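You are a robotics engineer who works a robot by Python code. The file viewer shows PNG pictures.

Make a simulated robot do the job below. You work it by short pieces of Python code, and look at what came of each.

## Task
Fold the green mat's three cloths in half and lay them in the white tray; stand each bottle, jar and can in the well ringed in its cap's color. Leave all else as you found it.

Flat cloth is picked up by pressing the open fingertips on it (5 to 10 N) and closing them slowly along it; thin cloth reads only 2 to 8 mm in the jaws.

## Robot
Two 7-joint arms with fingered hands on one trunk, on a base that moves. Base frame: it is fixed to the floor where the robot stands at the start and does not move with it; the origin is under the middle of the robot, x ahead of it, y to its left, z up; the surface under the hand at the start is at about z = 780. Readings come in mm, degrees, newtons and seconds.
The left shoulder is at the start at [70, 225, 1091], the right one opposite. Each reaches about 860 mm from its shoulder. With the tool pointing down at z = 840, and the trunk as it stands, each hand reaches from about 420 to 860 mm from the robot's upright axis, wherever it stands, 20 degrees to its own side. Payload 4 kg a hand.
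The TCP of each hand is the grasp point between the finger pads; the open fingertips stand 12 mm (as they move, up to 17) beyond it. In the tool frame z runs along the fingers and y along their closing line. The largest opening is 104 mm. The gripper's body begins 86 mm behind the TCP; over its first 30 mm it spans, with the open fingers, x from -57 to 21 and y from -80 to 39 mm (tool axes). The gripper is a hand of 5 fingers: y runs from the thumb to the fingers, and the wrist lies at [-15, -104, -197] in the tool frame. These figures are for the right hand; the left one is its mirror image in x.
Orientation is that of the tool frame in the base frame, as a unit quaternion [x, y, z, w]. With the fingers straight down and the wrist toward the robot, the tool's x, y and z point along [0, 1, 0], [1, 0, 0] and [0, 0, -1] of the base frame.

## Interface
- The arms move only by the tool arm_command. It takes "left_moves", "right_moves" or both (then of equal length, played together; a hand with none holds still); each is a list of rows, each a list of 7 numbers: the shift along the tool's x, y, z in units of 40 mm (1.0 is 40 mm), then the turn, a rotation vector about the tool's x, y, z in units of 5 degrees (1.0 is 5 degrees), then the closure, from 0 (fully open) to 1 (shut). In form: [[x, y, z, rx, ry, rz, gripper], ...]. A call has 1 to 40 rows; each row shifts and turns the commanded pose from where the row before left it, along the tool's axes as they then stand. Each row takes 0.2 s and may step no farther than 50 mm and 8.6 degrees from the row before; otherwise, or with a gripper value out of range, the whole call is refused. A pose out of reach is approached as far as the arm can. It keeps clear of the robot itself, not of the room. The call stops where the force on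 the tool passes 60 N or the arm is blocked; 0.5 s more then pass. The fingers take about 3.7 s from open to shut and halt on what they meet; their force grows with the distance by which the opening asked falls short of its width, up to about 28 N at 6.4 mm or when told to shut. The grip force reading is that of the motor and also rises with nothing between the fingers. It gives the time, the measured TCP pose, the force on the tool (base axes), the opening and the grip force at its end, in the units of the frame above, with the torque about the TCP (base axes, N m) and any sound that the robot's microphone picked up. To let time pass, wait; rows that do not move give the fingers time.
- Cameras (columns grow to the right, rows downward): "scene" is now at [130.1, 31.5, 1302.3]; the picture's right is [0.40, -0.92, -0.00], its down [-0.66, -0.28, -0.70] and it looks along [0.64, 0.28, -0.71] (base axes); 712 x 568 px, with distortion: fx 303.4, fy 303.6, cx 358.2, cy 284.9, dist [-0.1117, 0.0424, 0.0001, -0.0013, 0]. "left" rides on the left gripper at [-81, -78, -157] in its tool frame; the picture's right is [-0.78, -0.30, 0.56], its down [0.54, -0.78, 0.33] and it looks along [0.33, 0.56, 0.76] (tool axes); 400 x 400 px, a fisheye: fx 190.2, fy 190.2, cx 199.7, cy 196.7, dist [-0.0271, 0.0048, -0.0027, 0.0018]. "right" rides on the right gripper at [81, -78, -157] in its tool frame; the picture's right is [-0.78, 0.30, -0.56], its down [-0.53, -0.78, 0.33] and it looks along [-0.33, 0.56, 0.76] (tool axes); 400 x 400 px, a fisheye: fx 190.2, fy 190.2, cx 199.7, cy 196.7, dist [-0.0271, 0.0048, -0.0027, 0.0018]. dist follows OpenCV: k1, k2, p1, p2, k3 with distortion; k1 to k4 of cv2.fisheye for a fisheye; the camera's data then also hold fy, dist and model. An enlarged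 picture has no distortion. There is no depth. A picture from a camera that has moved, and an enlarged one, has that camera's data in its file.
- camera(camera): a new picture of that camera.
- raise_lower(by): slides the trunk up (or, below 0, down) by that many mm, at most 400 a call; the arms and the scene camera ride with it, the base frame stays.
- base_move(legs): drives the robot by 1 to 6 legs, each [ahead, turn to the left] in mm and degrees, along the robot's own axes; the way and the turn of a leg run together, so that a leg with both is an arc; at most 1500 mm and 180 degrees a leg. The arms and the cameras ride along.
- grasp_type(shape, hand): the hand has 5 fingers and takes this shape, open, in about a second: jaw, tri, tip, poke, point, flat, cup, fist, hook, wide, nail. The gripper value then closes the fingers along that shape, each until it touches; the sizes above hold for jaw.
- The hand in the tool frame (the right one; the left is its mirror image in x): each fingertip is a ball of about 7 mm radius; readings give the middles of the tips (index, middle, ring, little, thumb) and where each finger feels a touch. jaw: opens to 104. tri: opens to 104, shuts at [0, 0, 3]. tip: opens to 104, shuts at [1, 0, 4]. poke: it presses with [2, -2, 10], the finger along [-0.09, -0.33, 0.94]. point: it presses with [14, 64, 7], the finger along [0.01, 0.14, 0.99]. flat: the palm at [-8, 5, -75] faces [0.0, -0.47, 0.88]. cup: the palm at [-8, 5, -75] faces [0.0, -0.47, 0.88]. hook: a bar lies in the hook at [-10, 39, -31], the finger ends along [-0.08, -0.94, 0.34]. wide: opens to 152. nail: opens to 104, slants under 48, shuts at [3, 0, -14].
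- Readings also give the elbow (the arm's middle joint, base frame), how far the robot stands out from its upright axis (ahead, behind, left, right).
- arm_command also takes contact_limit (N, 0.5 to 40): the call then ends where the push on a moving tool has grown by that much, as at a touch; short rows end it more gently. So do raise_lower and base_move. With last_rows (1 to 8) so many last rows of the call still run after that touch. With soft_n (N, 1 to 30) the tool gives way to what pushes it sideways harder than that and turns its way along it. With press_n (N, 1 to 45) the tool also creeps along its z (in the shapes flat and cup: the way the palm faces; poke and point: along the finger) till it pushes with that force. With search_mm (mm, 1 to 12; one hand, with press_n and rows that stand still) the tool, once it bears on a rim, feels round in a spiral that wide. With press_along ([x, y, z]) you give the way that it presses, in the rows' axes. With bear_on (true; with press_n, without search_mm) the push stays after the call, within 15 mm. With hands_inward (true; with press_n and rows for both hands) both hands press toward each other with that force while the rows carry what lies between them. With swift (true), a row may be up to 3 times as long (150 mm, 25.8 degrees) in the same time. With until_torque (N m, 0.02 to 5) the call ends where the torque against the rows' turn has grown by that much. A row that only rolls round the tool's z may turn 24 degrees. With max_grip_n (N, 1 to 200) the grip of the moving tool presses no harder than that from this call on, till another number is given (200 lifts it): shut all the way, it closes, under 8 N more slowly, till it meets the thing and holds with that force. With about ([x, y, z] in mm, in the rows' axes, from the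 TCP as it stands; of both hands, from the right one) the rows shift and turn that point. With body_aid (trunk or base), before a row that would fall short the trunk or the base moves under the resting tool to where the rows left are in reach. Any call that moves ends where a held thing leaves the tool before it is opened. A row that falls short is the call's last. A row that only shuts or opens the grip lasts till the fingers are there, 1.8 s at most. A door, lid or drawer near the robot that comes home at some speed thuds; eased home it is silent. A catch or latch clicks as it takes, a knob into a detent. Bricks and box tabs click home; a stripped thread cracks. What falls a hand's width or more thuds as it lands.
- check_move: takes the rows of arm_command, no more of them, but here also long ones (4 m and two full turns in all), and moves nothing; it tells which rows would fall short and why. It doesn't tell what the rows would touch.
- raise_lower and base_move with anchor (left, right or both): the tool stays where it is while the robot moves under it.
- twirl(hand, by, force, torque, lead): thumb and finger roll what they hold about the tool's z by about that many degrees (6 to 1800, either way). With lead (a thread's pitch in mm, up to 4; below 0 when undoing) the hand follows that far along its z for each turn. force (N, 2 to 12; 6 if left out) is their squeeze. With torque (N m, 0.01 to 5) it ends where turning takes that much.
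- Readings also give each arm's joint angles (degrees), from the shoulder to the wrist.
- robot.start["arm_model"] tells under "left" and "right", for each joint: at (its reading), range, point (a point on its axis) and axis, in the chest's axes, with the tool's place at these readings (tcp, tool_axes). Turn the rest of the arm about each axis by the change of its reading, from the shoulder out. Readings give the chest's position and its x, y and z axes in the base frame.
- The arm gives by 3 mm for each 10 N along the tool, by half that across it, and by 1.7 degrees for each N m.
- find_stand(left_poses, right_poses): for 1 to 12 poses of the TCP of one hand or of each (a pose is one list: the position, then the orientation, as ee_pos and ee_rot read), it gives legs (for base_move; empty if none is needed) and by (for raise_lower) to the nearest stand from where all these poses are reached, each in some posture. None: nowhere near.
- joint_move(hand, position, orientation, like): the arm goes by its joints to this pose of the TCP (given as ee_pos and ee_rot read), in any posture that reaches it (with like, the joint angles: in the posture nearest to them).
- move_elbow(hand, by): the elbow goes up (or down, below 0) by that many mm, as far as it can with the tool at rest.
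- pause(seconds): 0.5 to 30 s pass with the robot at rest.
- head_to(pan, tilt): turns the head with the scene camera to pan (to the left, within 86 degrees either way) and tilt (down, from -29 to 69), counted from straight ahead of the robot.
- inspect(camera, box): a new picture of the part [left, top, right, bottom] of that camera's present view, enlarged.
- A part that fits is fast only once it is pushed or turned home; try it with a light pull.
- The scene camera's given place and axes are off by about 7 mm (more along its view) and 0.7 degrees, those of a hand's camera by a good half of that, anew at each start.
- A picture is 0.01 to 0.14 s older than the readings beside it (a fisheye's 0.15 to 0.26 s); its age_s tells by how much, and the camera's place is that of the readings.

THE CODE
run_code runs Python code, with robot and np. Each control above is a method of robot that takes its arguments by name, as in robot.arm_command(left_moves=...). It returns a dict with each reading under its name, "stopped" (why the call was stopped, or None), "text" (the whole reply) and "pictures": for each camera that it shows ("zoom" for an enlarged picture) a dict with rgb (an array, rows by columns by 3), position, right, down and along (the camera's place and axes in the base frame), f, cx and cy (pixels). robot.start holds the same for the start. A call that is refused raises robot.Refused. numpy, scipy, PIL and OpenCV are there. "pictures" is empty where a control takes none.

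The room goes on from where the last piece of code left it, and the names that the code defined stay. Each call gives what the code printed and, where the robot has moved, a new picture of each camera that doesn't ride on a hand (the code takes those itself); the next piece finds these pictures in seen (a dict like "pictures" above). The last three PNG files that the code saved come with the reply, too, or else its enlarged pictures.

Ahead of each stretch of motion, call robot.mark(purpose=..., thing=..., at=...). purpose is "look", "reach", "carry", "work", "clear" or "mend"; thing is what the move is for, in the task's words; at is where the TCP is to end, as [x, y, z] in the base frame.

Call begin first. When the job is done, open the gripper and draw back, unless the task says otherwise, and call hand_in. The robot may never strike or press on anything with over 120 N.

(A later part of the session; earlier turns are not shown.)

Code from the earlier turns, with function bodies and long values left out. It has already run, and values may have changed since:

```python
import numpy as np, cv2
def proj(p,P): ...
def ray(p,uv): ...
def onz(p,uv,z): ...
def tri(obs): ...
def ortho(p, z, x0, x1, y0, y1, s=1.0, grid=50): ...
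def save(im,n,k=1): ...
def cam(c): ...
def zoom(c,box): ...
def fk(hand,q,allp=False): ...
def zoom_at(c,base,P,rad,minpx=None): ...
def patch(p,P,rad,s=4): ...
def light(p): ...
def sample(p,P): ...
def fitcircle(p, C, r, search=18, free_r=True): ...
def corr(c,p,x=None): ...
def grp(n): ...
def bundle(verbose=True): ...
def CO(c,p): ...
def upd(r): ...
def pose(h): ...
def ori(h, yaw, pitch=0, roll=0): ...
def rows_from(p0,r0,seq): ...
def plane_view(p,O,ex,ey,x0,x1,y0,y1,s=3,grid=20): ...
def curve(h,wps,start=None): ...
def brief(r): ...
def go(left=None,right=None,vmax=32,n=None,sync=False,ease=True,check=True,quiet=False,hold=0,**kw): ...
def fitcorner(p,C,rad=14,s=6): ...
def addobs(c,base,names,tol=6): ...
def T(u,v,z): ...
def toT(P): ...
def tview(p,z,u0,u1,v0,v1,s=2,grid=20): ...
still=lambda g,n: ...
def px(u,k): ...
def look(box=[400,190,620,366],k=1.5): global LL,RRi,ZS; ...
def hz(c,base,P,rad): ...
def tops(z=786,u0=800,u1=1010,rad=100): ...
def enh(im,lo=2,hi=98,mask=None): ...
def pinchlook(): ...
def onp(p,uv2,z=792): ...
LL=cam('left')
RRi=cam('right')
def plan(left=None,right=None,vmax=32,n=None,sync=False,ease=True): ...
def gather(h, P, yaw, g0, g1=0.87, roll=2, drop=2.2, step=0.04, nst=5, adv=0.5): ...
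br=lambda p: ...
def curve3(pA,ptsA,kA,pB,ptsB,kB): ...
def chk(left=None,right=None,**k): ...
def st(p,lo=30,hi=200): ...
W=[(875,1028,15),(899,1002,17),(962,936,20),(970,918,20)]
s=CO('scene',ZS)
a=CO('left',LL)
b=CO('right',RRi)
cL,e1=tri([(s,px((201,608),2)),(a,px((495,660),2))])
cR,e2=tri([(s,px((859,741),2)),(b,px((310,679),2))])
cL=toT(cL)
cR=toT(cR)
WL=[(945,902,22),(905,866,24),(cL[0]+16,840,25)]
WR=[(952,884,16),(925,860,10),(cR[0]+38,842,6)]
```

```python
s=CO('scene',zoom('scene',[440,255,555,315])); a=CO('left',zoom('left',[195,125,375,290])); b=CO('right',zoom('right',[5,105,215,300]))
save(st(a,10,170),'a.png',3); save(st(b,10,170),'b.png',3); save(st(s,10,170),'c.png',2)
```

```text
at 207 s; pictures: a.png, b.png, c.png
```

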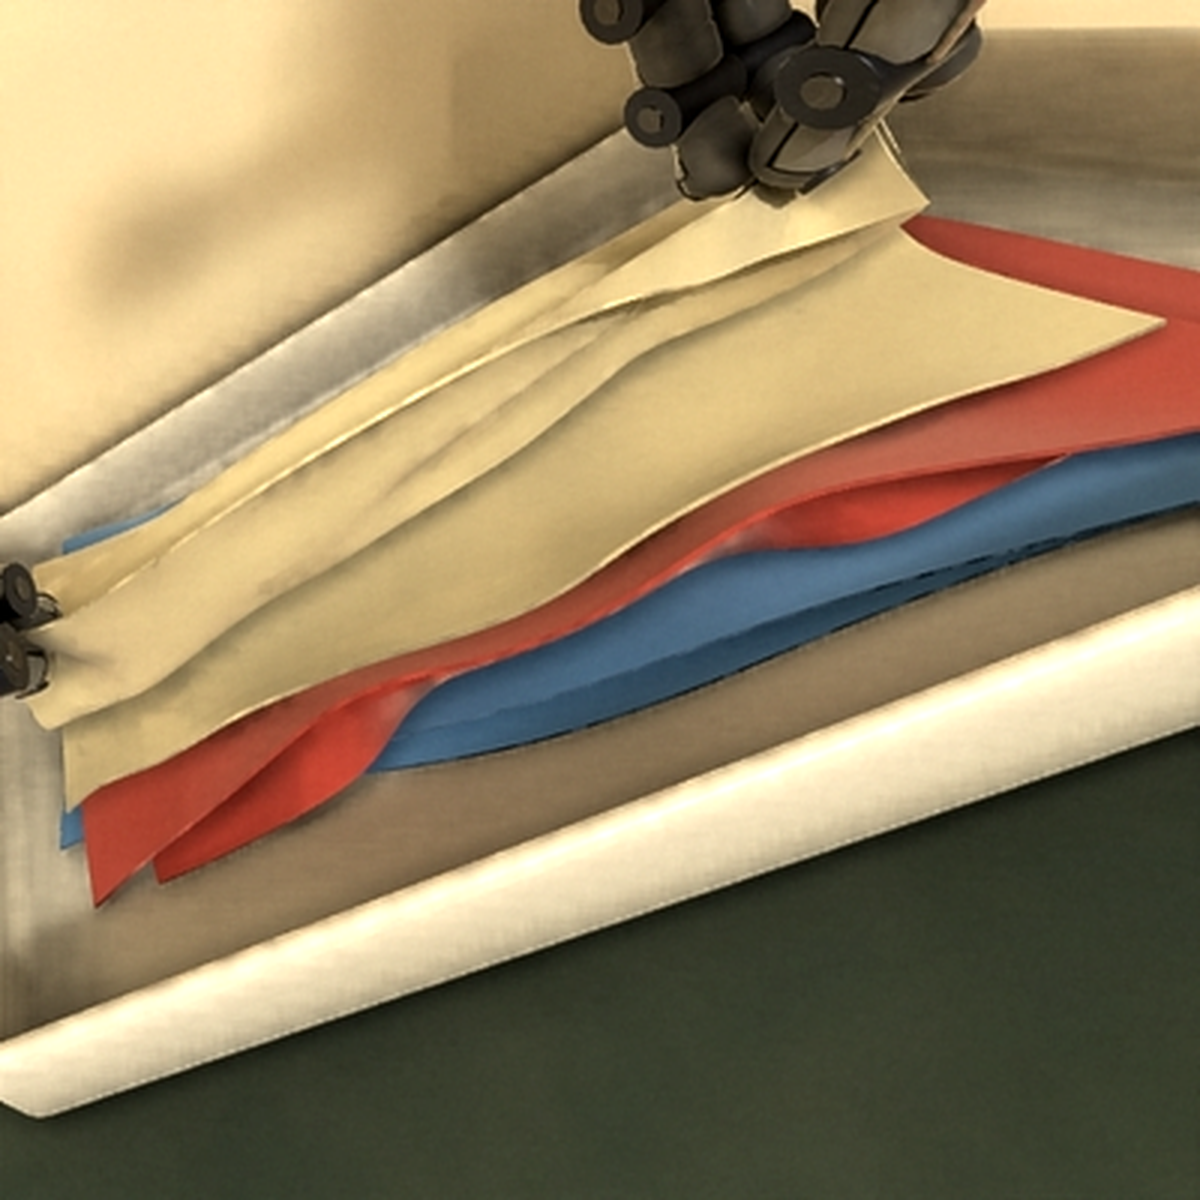

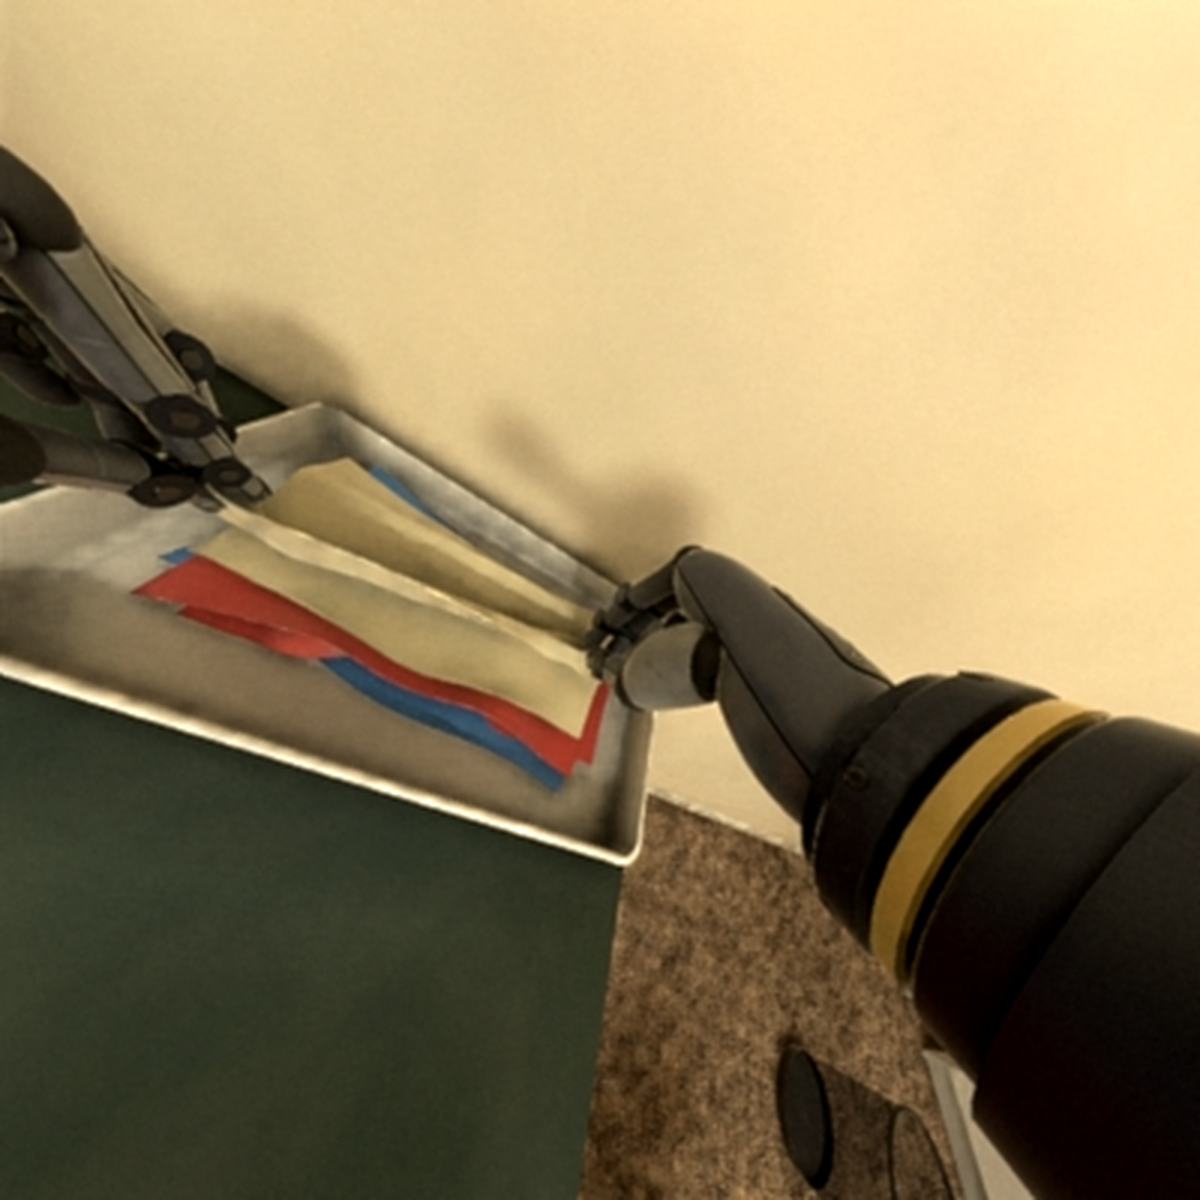

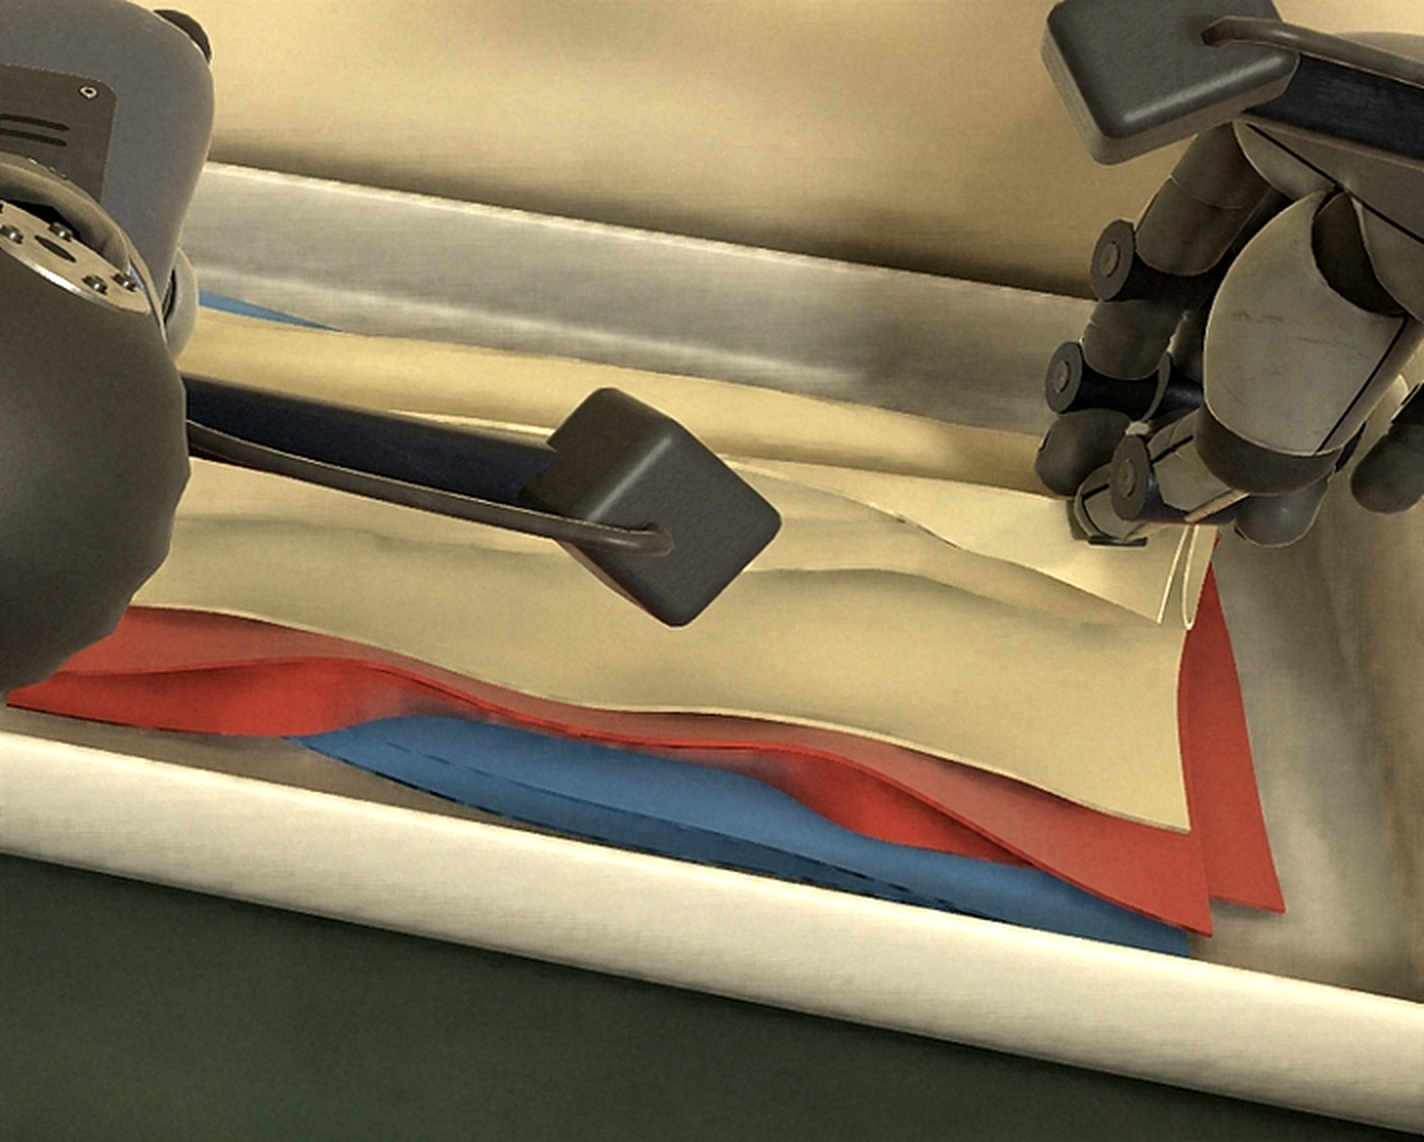

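```python
for n,ob in dict(botL=[(a,px((68,812),3)),(b,px((190,550),3))],botR=[(s,px((1189,830),2)),(a,px((1165,321),3)),(b,px((580,740),3))],
   topR=[(s,px((1159,622),2)),(a,px((928,205),3))],bellyR=[(s,px((1188,628),2)),(a,px((901,226),3))],foldL=[(a,px((33,566),3)),(b,px((349,457),3))]).items():
    X,e=tri(ob); print(n,toT(X).round(1),e)
print('fold line'); curve3(s,[(345,330),(550,356),(700,378),(870,405),(1020,435)],2,b,[(349,457),(385,487),(440,527),(490,558),(540,586),(590,611)],3)
print('belly line'); curve3(a,[(130,697),(260,607),(400,525),(560,420),(680,335),(800,285)],3,s,[(170,540),(240,523),(320,530),(450,550),(600,565),(760,572),(880,570),(980,592),(1100,622),(1188,628)],2)
for z in (798,803,808): print('bellyL',toT(onz(a,px((48,729),3),z)).round(1))
print(toT(pose('left')[0]),toT(pose('right')[0]))
b2=CO('right',zoom('right',[10,110,90,190])); save(st(b2,10,170),'b.png',2.5)
```

```text
botL [883.9 -67.3 786.5] [0.4, 0.4]
botR [ 874.  -310.4  793.1] [0.6, 0.6, 0.2]
topR [ 901.2 -298.   820.4] [0.6, 0.6]
bellyR [ 924.6 -314.5  798.2] [1.3, 1.3]
foldL [981.4 -73.3 801.5] [0.2, 0.2]
fold line
   [ 964.7 -147.2  807.1] [0.1, 0.1]
   [ 956.4 -187.2  816.1] [0.0, 0.0]
   [ 955.8 -216.8  817.4] [0.1, 0.1]
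   [ 960.7 -251.7  813.7] [0.1, 0.1]
   [ 968.5 -282.6  806.2] [1.8, 1.8]
belly line
   [ 849.1 -120.   852.7] [0.5, 0.5]
   [ 978.4 -136.2  729.4] [0.0, 0.0]
   [ 915.8 -186.6  795. ] [0.0, 0.0]
   [ 894.3 -221.7  821.6] [0.0, 0.0]
   [ 869.6 -231.6  849.1] [0.0, 0.0]
   [ 817.5 -208.6  894.5] [0.0, 0.0]
bellyL [905.5 -69.8 798. ]
bellyL [900.6 -72.7 803. ]
bellyL [895.7 -75.6 808. ]
[899.19474375 -83.98400333 839.4       ] [ 913.64424892 -285.58145322  841.2       ]
at 207 s; pictures: b.png
```

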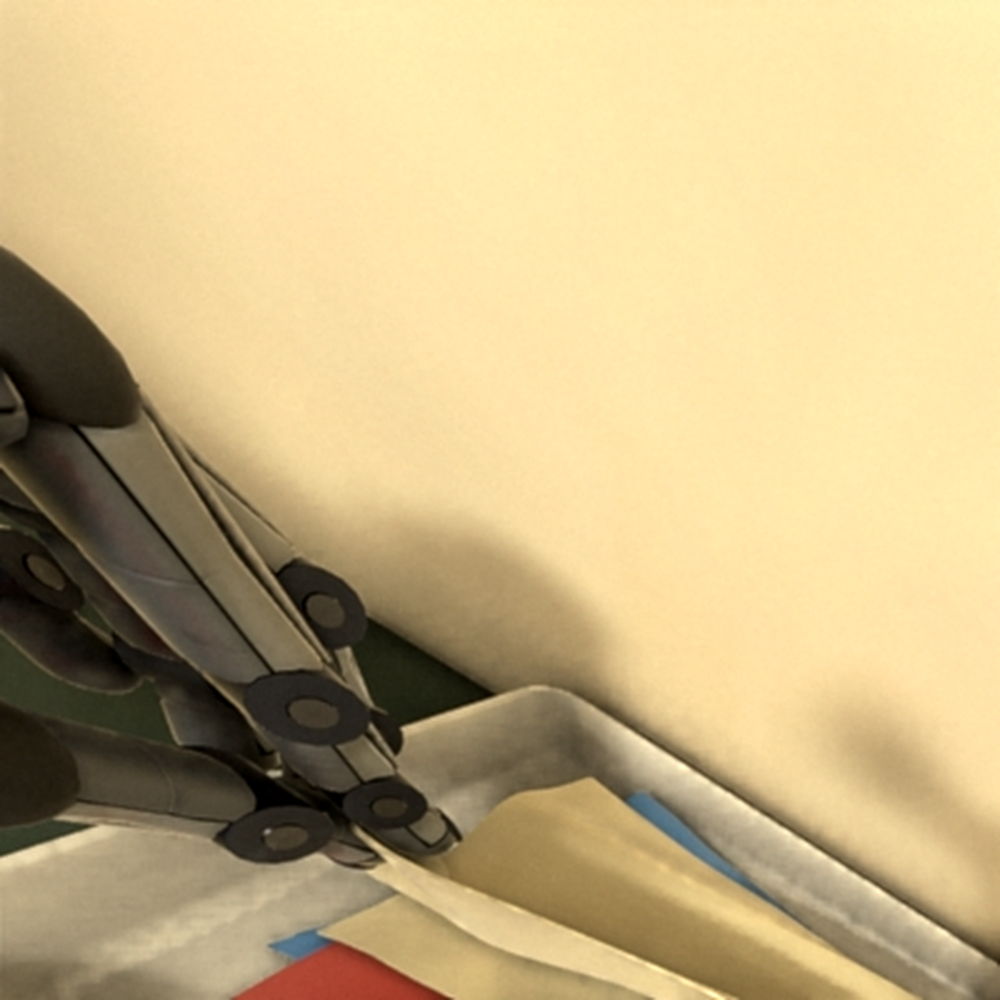

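```python
robot.mark(purpose='work',thing='beige cloth',at=T(912,-287,836).tolist())
WL=[(942,890,28),(979,917,34),(986,914,35)]; WR=[(948,876,20),(975,896,30),(981,893,32)]
r=go(left=[(T(u,-86,z),ori('left',8.3,p,4),1) for u,z,p in WL],right=[(T(u,-288,z),ori('right',8.3,p,5),1) for u,z,p in WR],vmax=13,sync=True)
look([400,190,620,366],2)
```

```text
t 209.5 stopped: None
  left [988.8, 56.2, 914.9] F [1.0, 0.0, -0.7] w 0.0 gf 16.0 q [96, 17, -115, 78, 20, -58, 109] elbow [615.0, 307.0, 1123.0]
  right [1011.7, -144.1, 893.6] F [2.0, 0.3, -0.7] w 2.7 gf 15.5 q [72, 30, -76, 73, -157, 35, -120] elbow [578.0, -374.0, 1012.0]
  | left joints allow a turn about the tool's z of: [120.0, -90.0]
  | right joints allow a turn about the tool's z of: [10.0, -20.0]
at 210 s; pictures: scene, a.png, b.png
```

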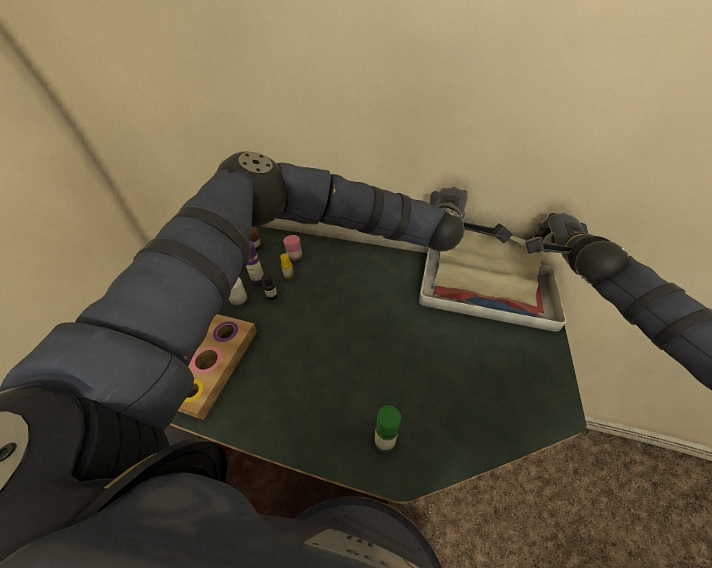

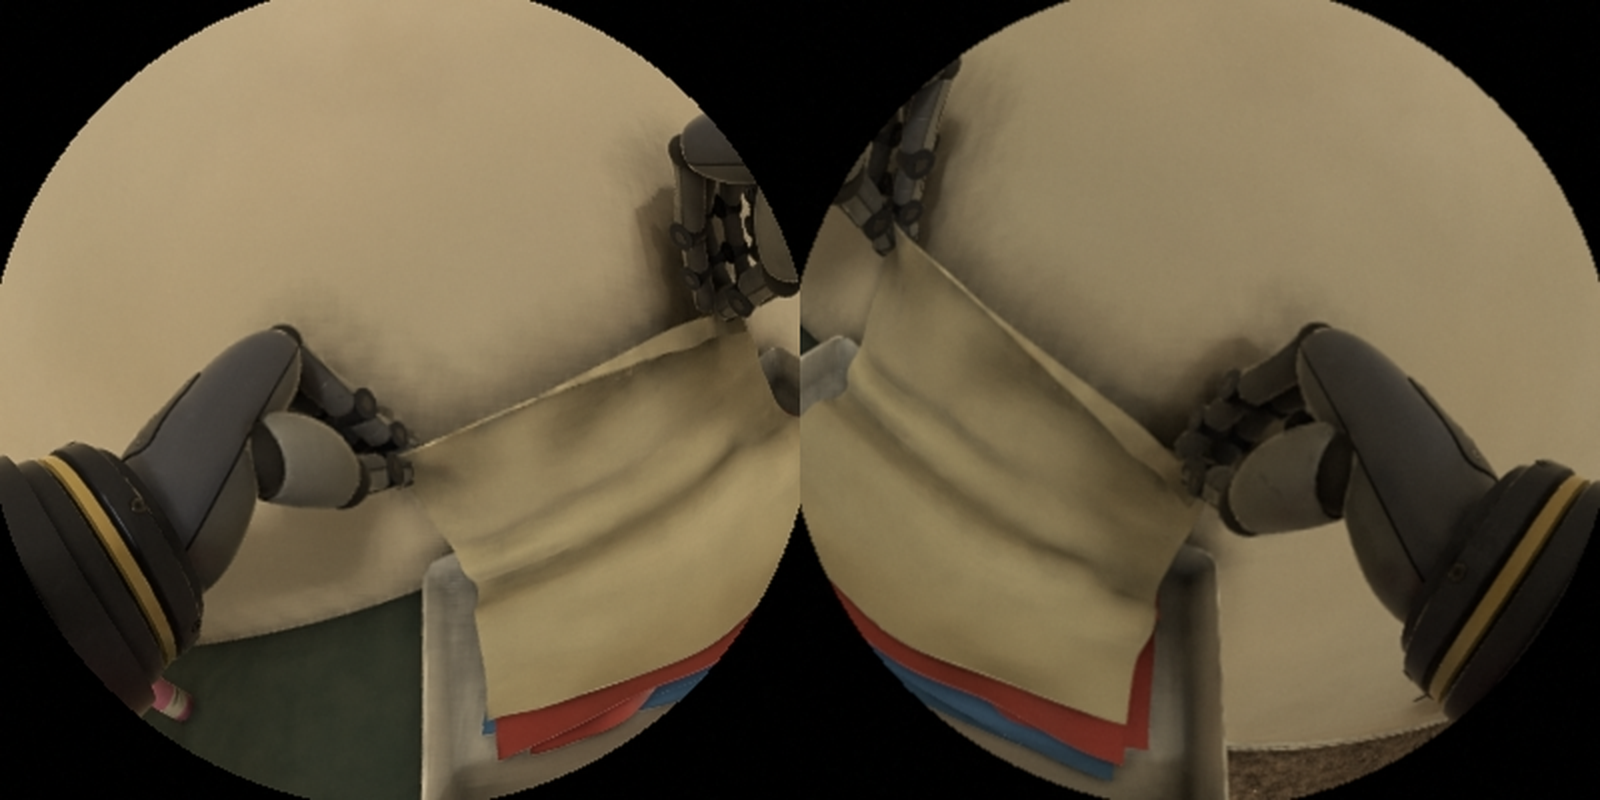

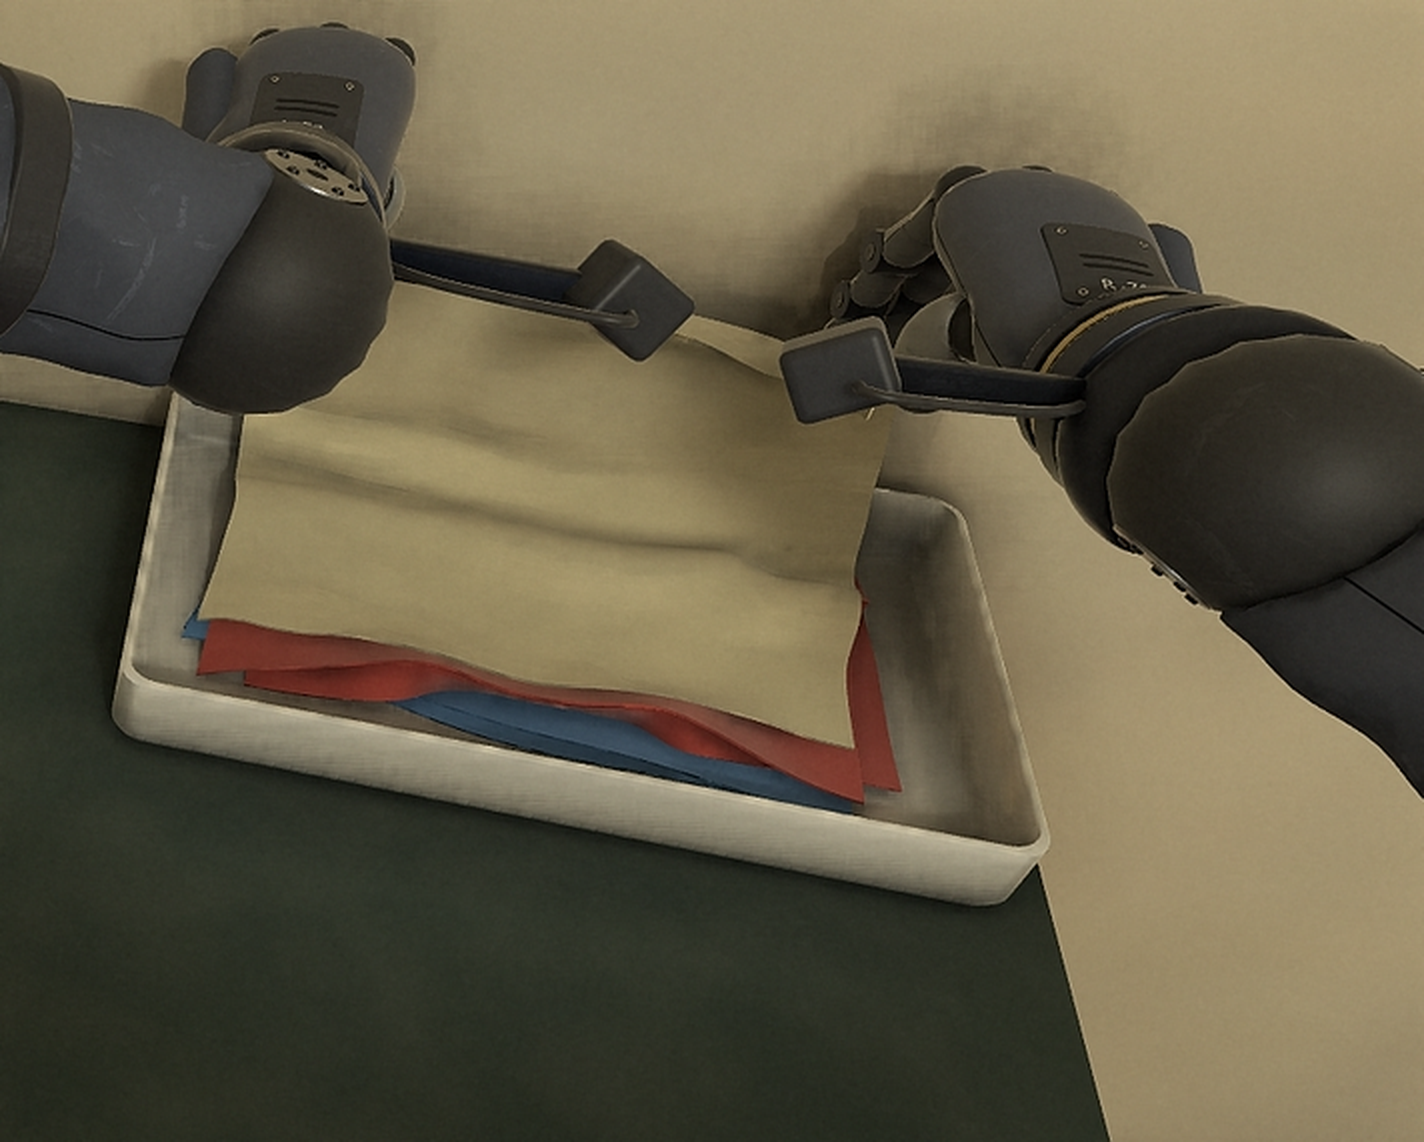

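```python
s=CO('scene',zoom('scene',[425,230,555,315])); a=CO('left',zoom('left',[195,235,285,375])); b=CO('right',zoom('right',[125,245,225,375]))
save(st(a,10,170),'a.png',2.5); save(st(b,10,170),'b.png',2.5); save(st(s,10,170),'c.png',2)
```

```text
at 210 s; pictures: a.png, b.png, c.png
```

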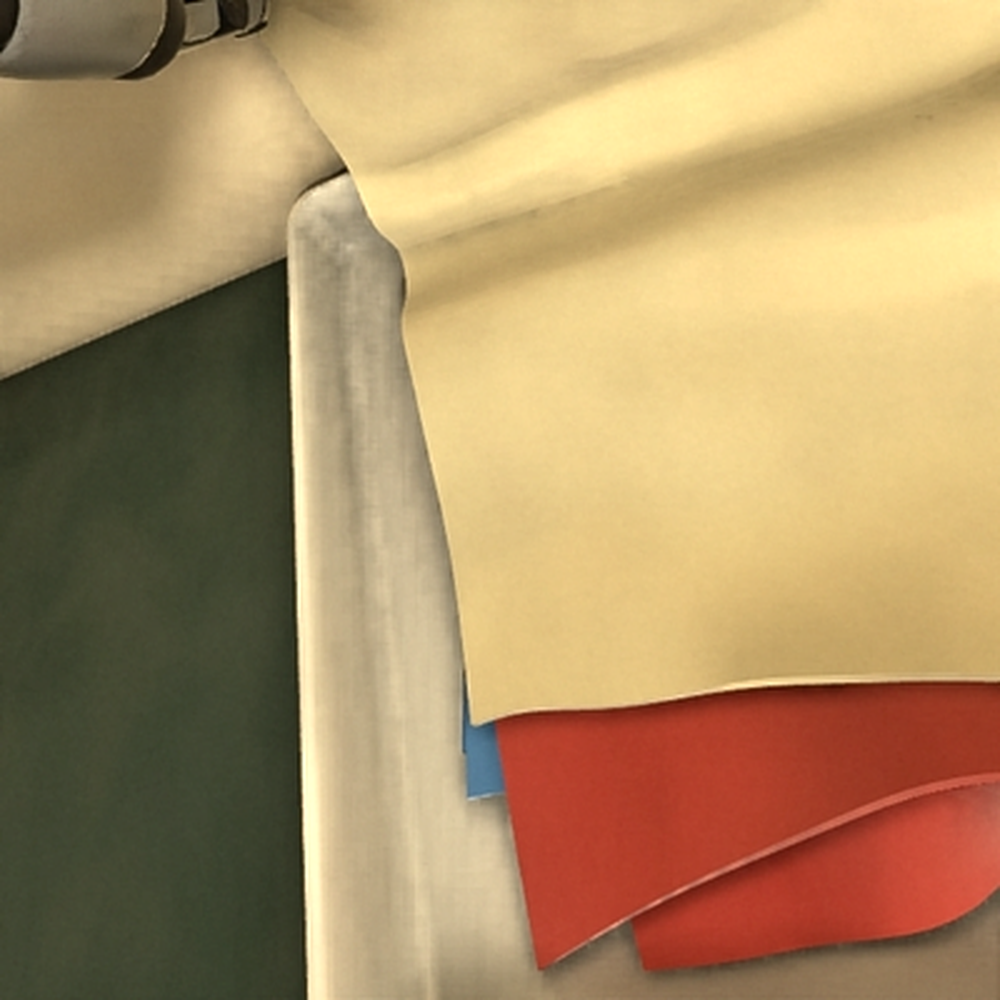

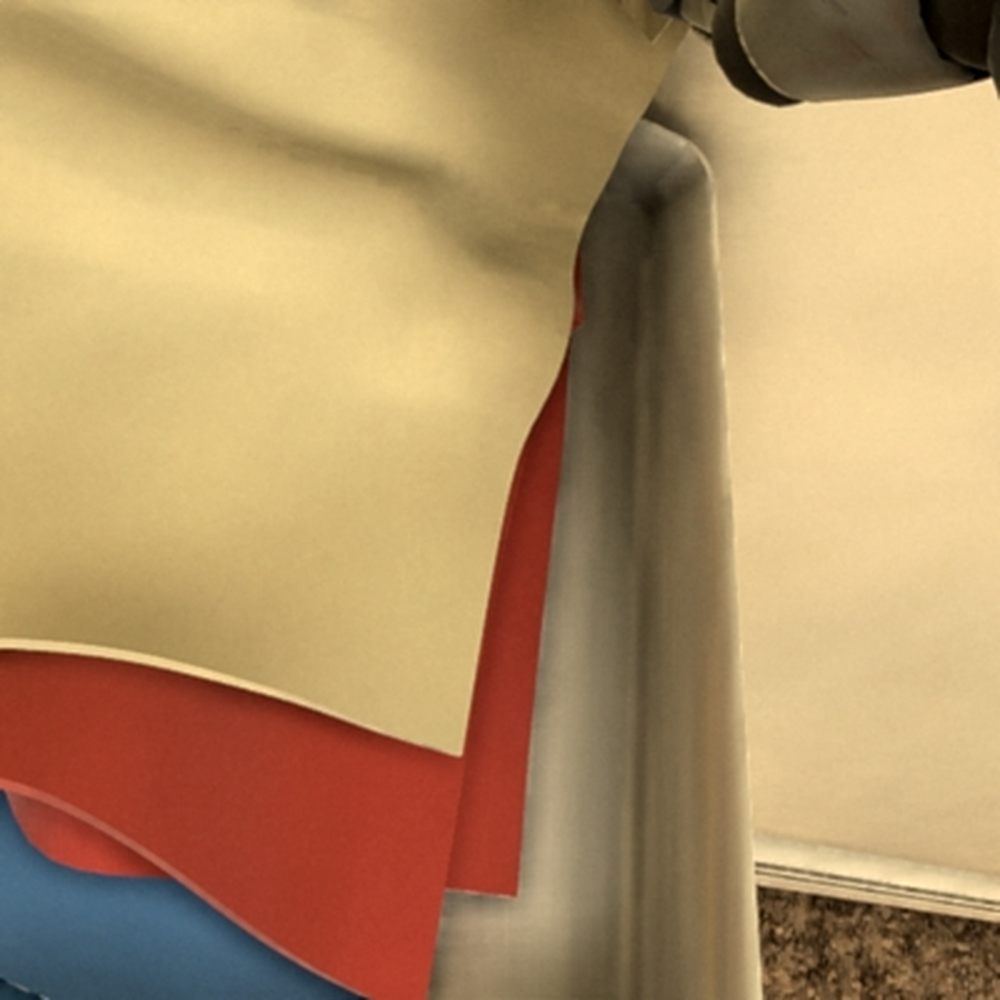

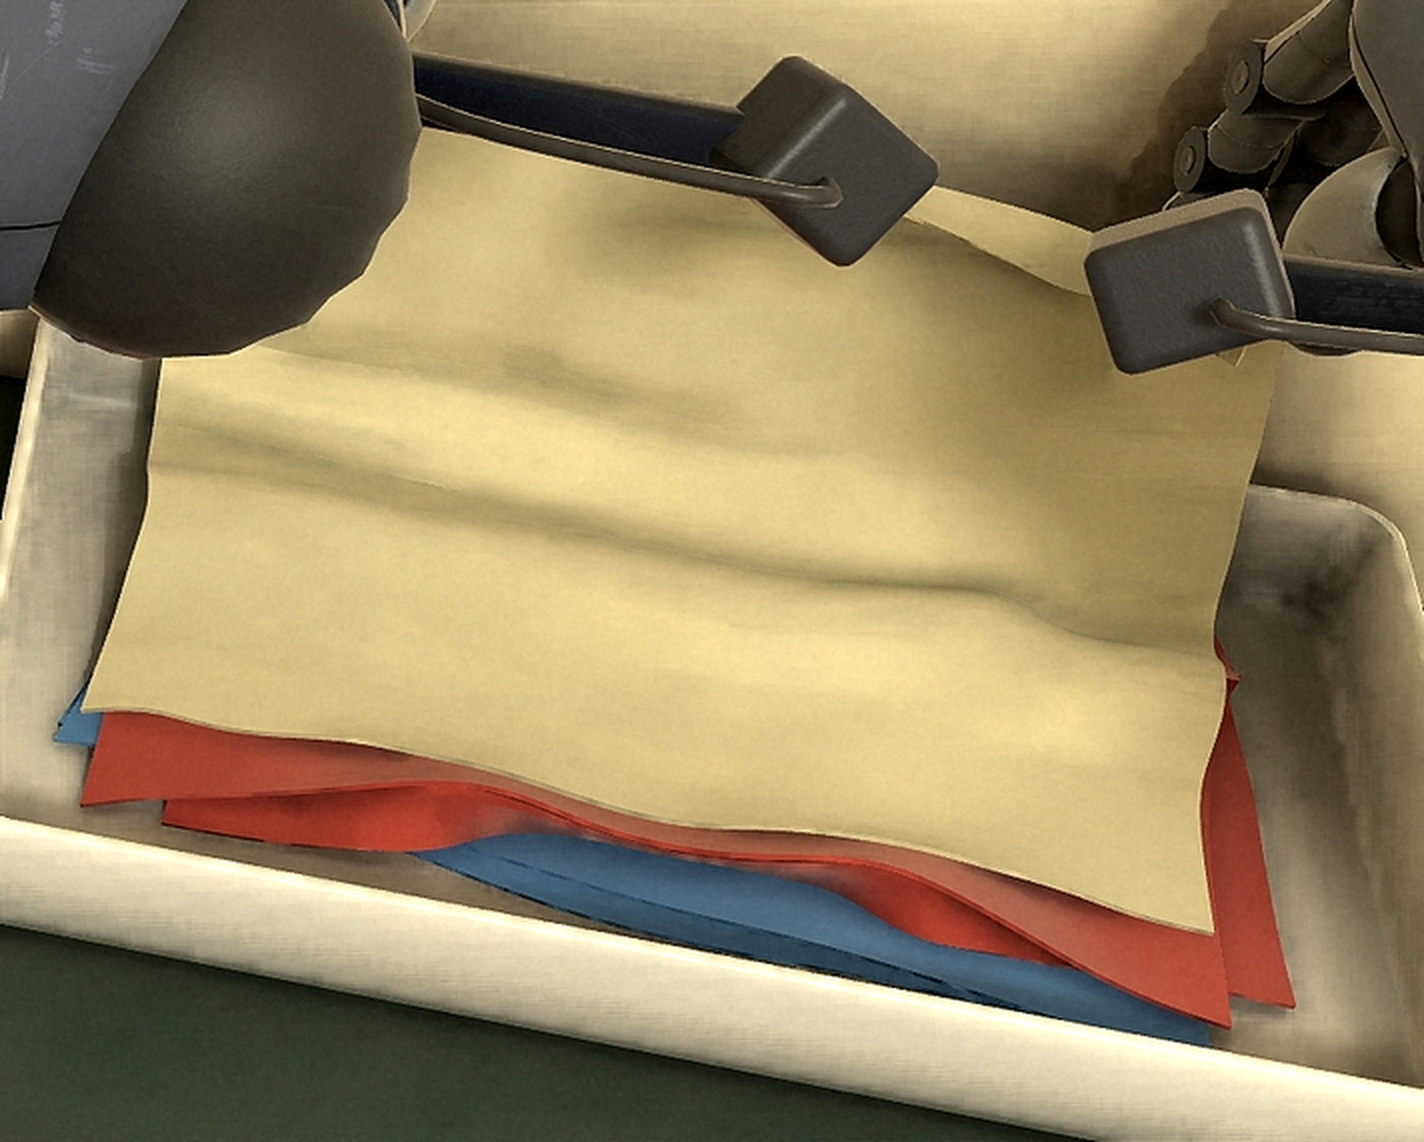

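```python
WL=[(986,896,35),(972,876,33),(945,853,30)]; WR=[(982,876,32),(972,860,27),(952,845,18)]
r=go(left=[(T(u,-85,z),ori('left',8.3,p,4),1) for u,z,p in WL],right=[(T(u,-288,z),ori('right',8.3,p,5),1) for u,z,p in WR],vmax=8,sync=True)
look([400,190,620,366],2)
b=CO('right',zoom('right',[20,110,200,290])); save(st(b,10,170),'c.png',3)
```

```text
t 212.8 stopped: None
  left [947.1, 52.3, 852.5] F [0.8, 0.1, 0.2] w 0.0 gf 15.9 q [92, 18, -117, 84, 18, -62, 114] elbow [614.0, 312.0, 1100.0]
  right [984.1, -148.0, 844.6] F [1.6, 1.2, -1.3] w 2.7 gf 15.8 q [75, 30, -82, 71, -140, 41, -128] elbow [583.0, -372.0, 1026.0]
  | left joints allow a turn about the tool's z of: [140.0, -100.0]
  | right joints allow a turn about the tool's z of: [100.0, -20.0]
at 213 s; pictures: scene, a.png, b.png, c.png
```

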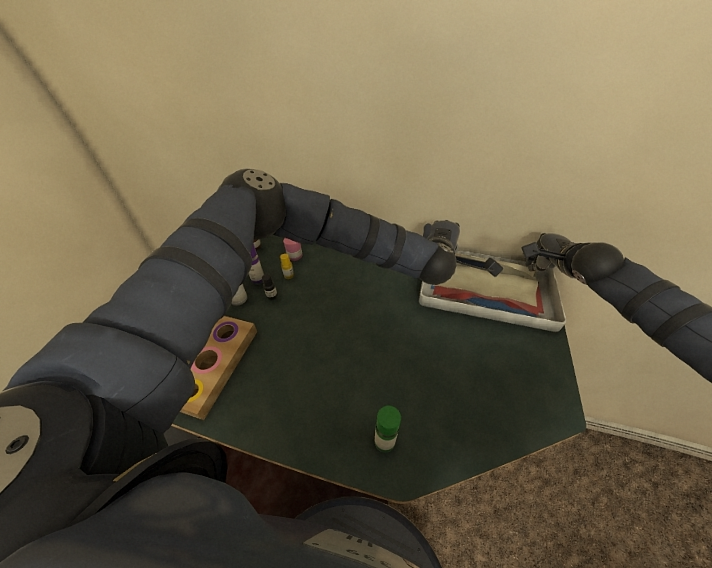

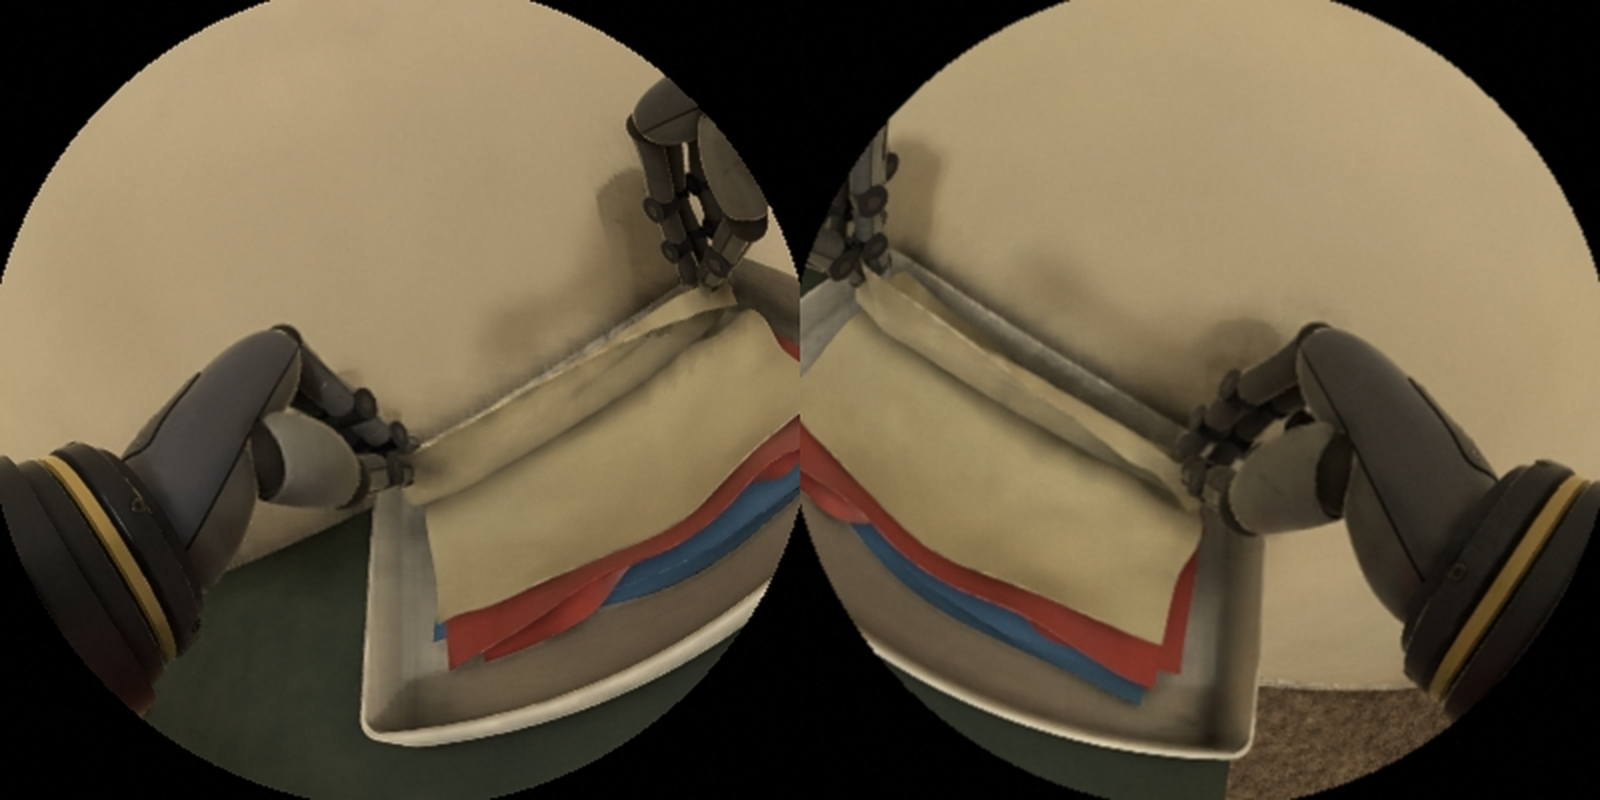

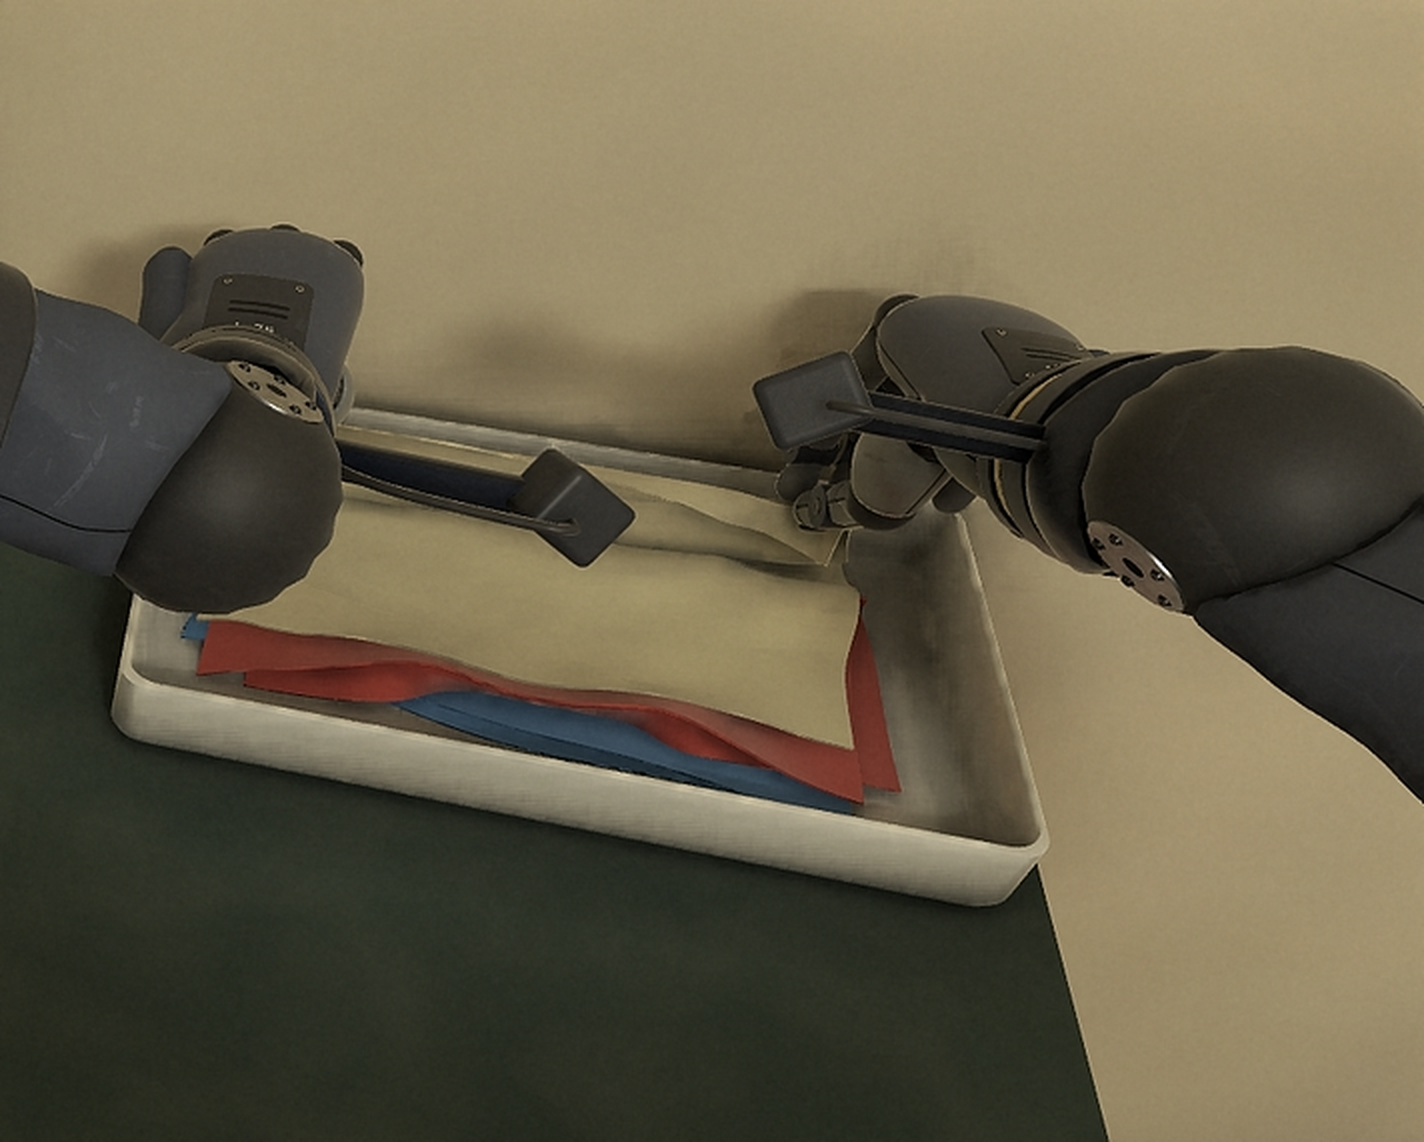

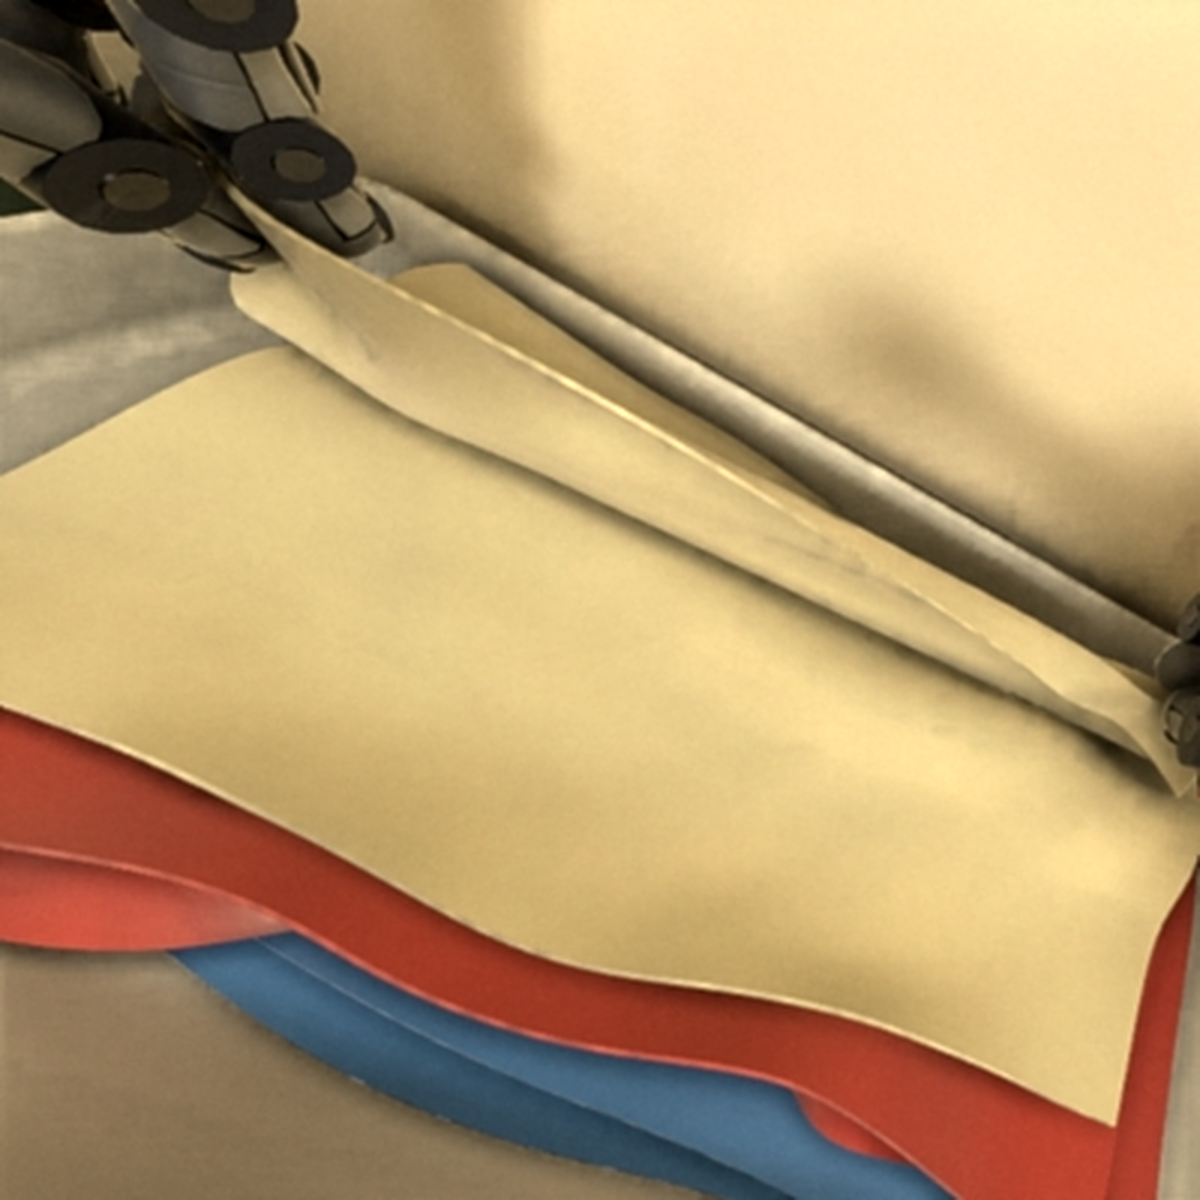

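```python
WL=[(918,832,28),(897,817,26)]; WR=[(930,834,10),(912,828,4)]
r=go(left=[(T(u,-84,z),ori('left',8.3,p,4),1) for u,z,p in WL],right=[(T(u,-288,z),ori('right',8.3,p,5),1) for u,z,p in WR],vmax=8,sync=True)
look([400,190,620,366],2)
b=CO('right',zoom('right',[25,110,205,290])); a=CO('left',zoom('left',[195,105,385,295])); save(np.hstack([st(a,10,170),st(b,10,170)]),'c.png',2.2)
```

```text
t 215.1 stopped: None
  left [899.2, 46.8, 816.8] F [1.5, -0.6, 0.0] w 0.0 gf 16.5 q [90, 20, -117, 91, 19, -66, 115] elbow [612.0, 320.0, 1089.0]
  right [943.6, -153.6, 828.0] F [1.6, 0.0, -0.6] w 2.4 gf 16.2 q [78, 30, -85, 72, -123, 51, -137] elbow [586.0, -373.0, 1043.0]
  | left joints allow a turn about the tool's z of: [180.0, -120.0]
  | right joints allow a turn about the tool's z of: [90.0, -10.0]
at 215 s; pictures: scene, a.png, b.png, c.png
```

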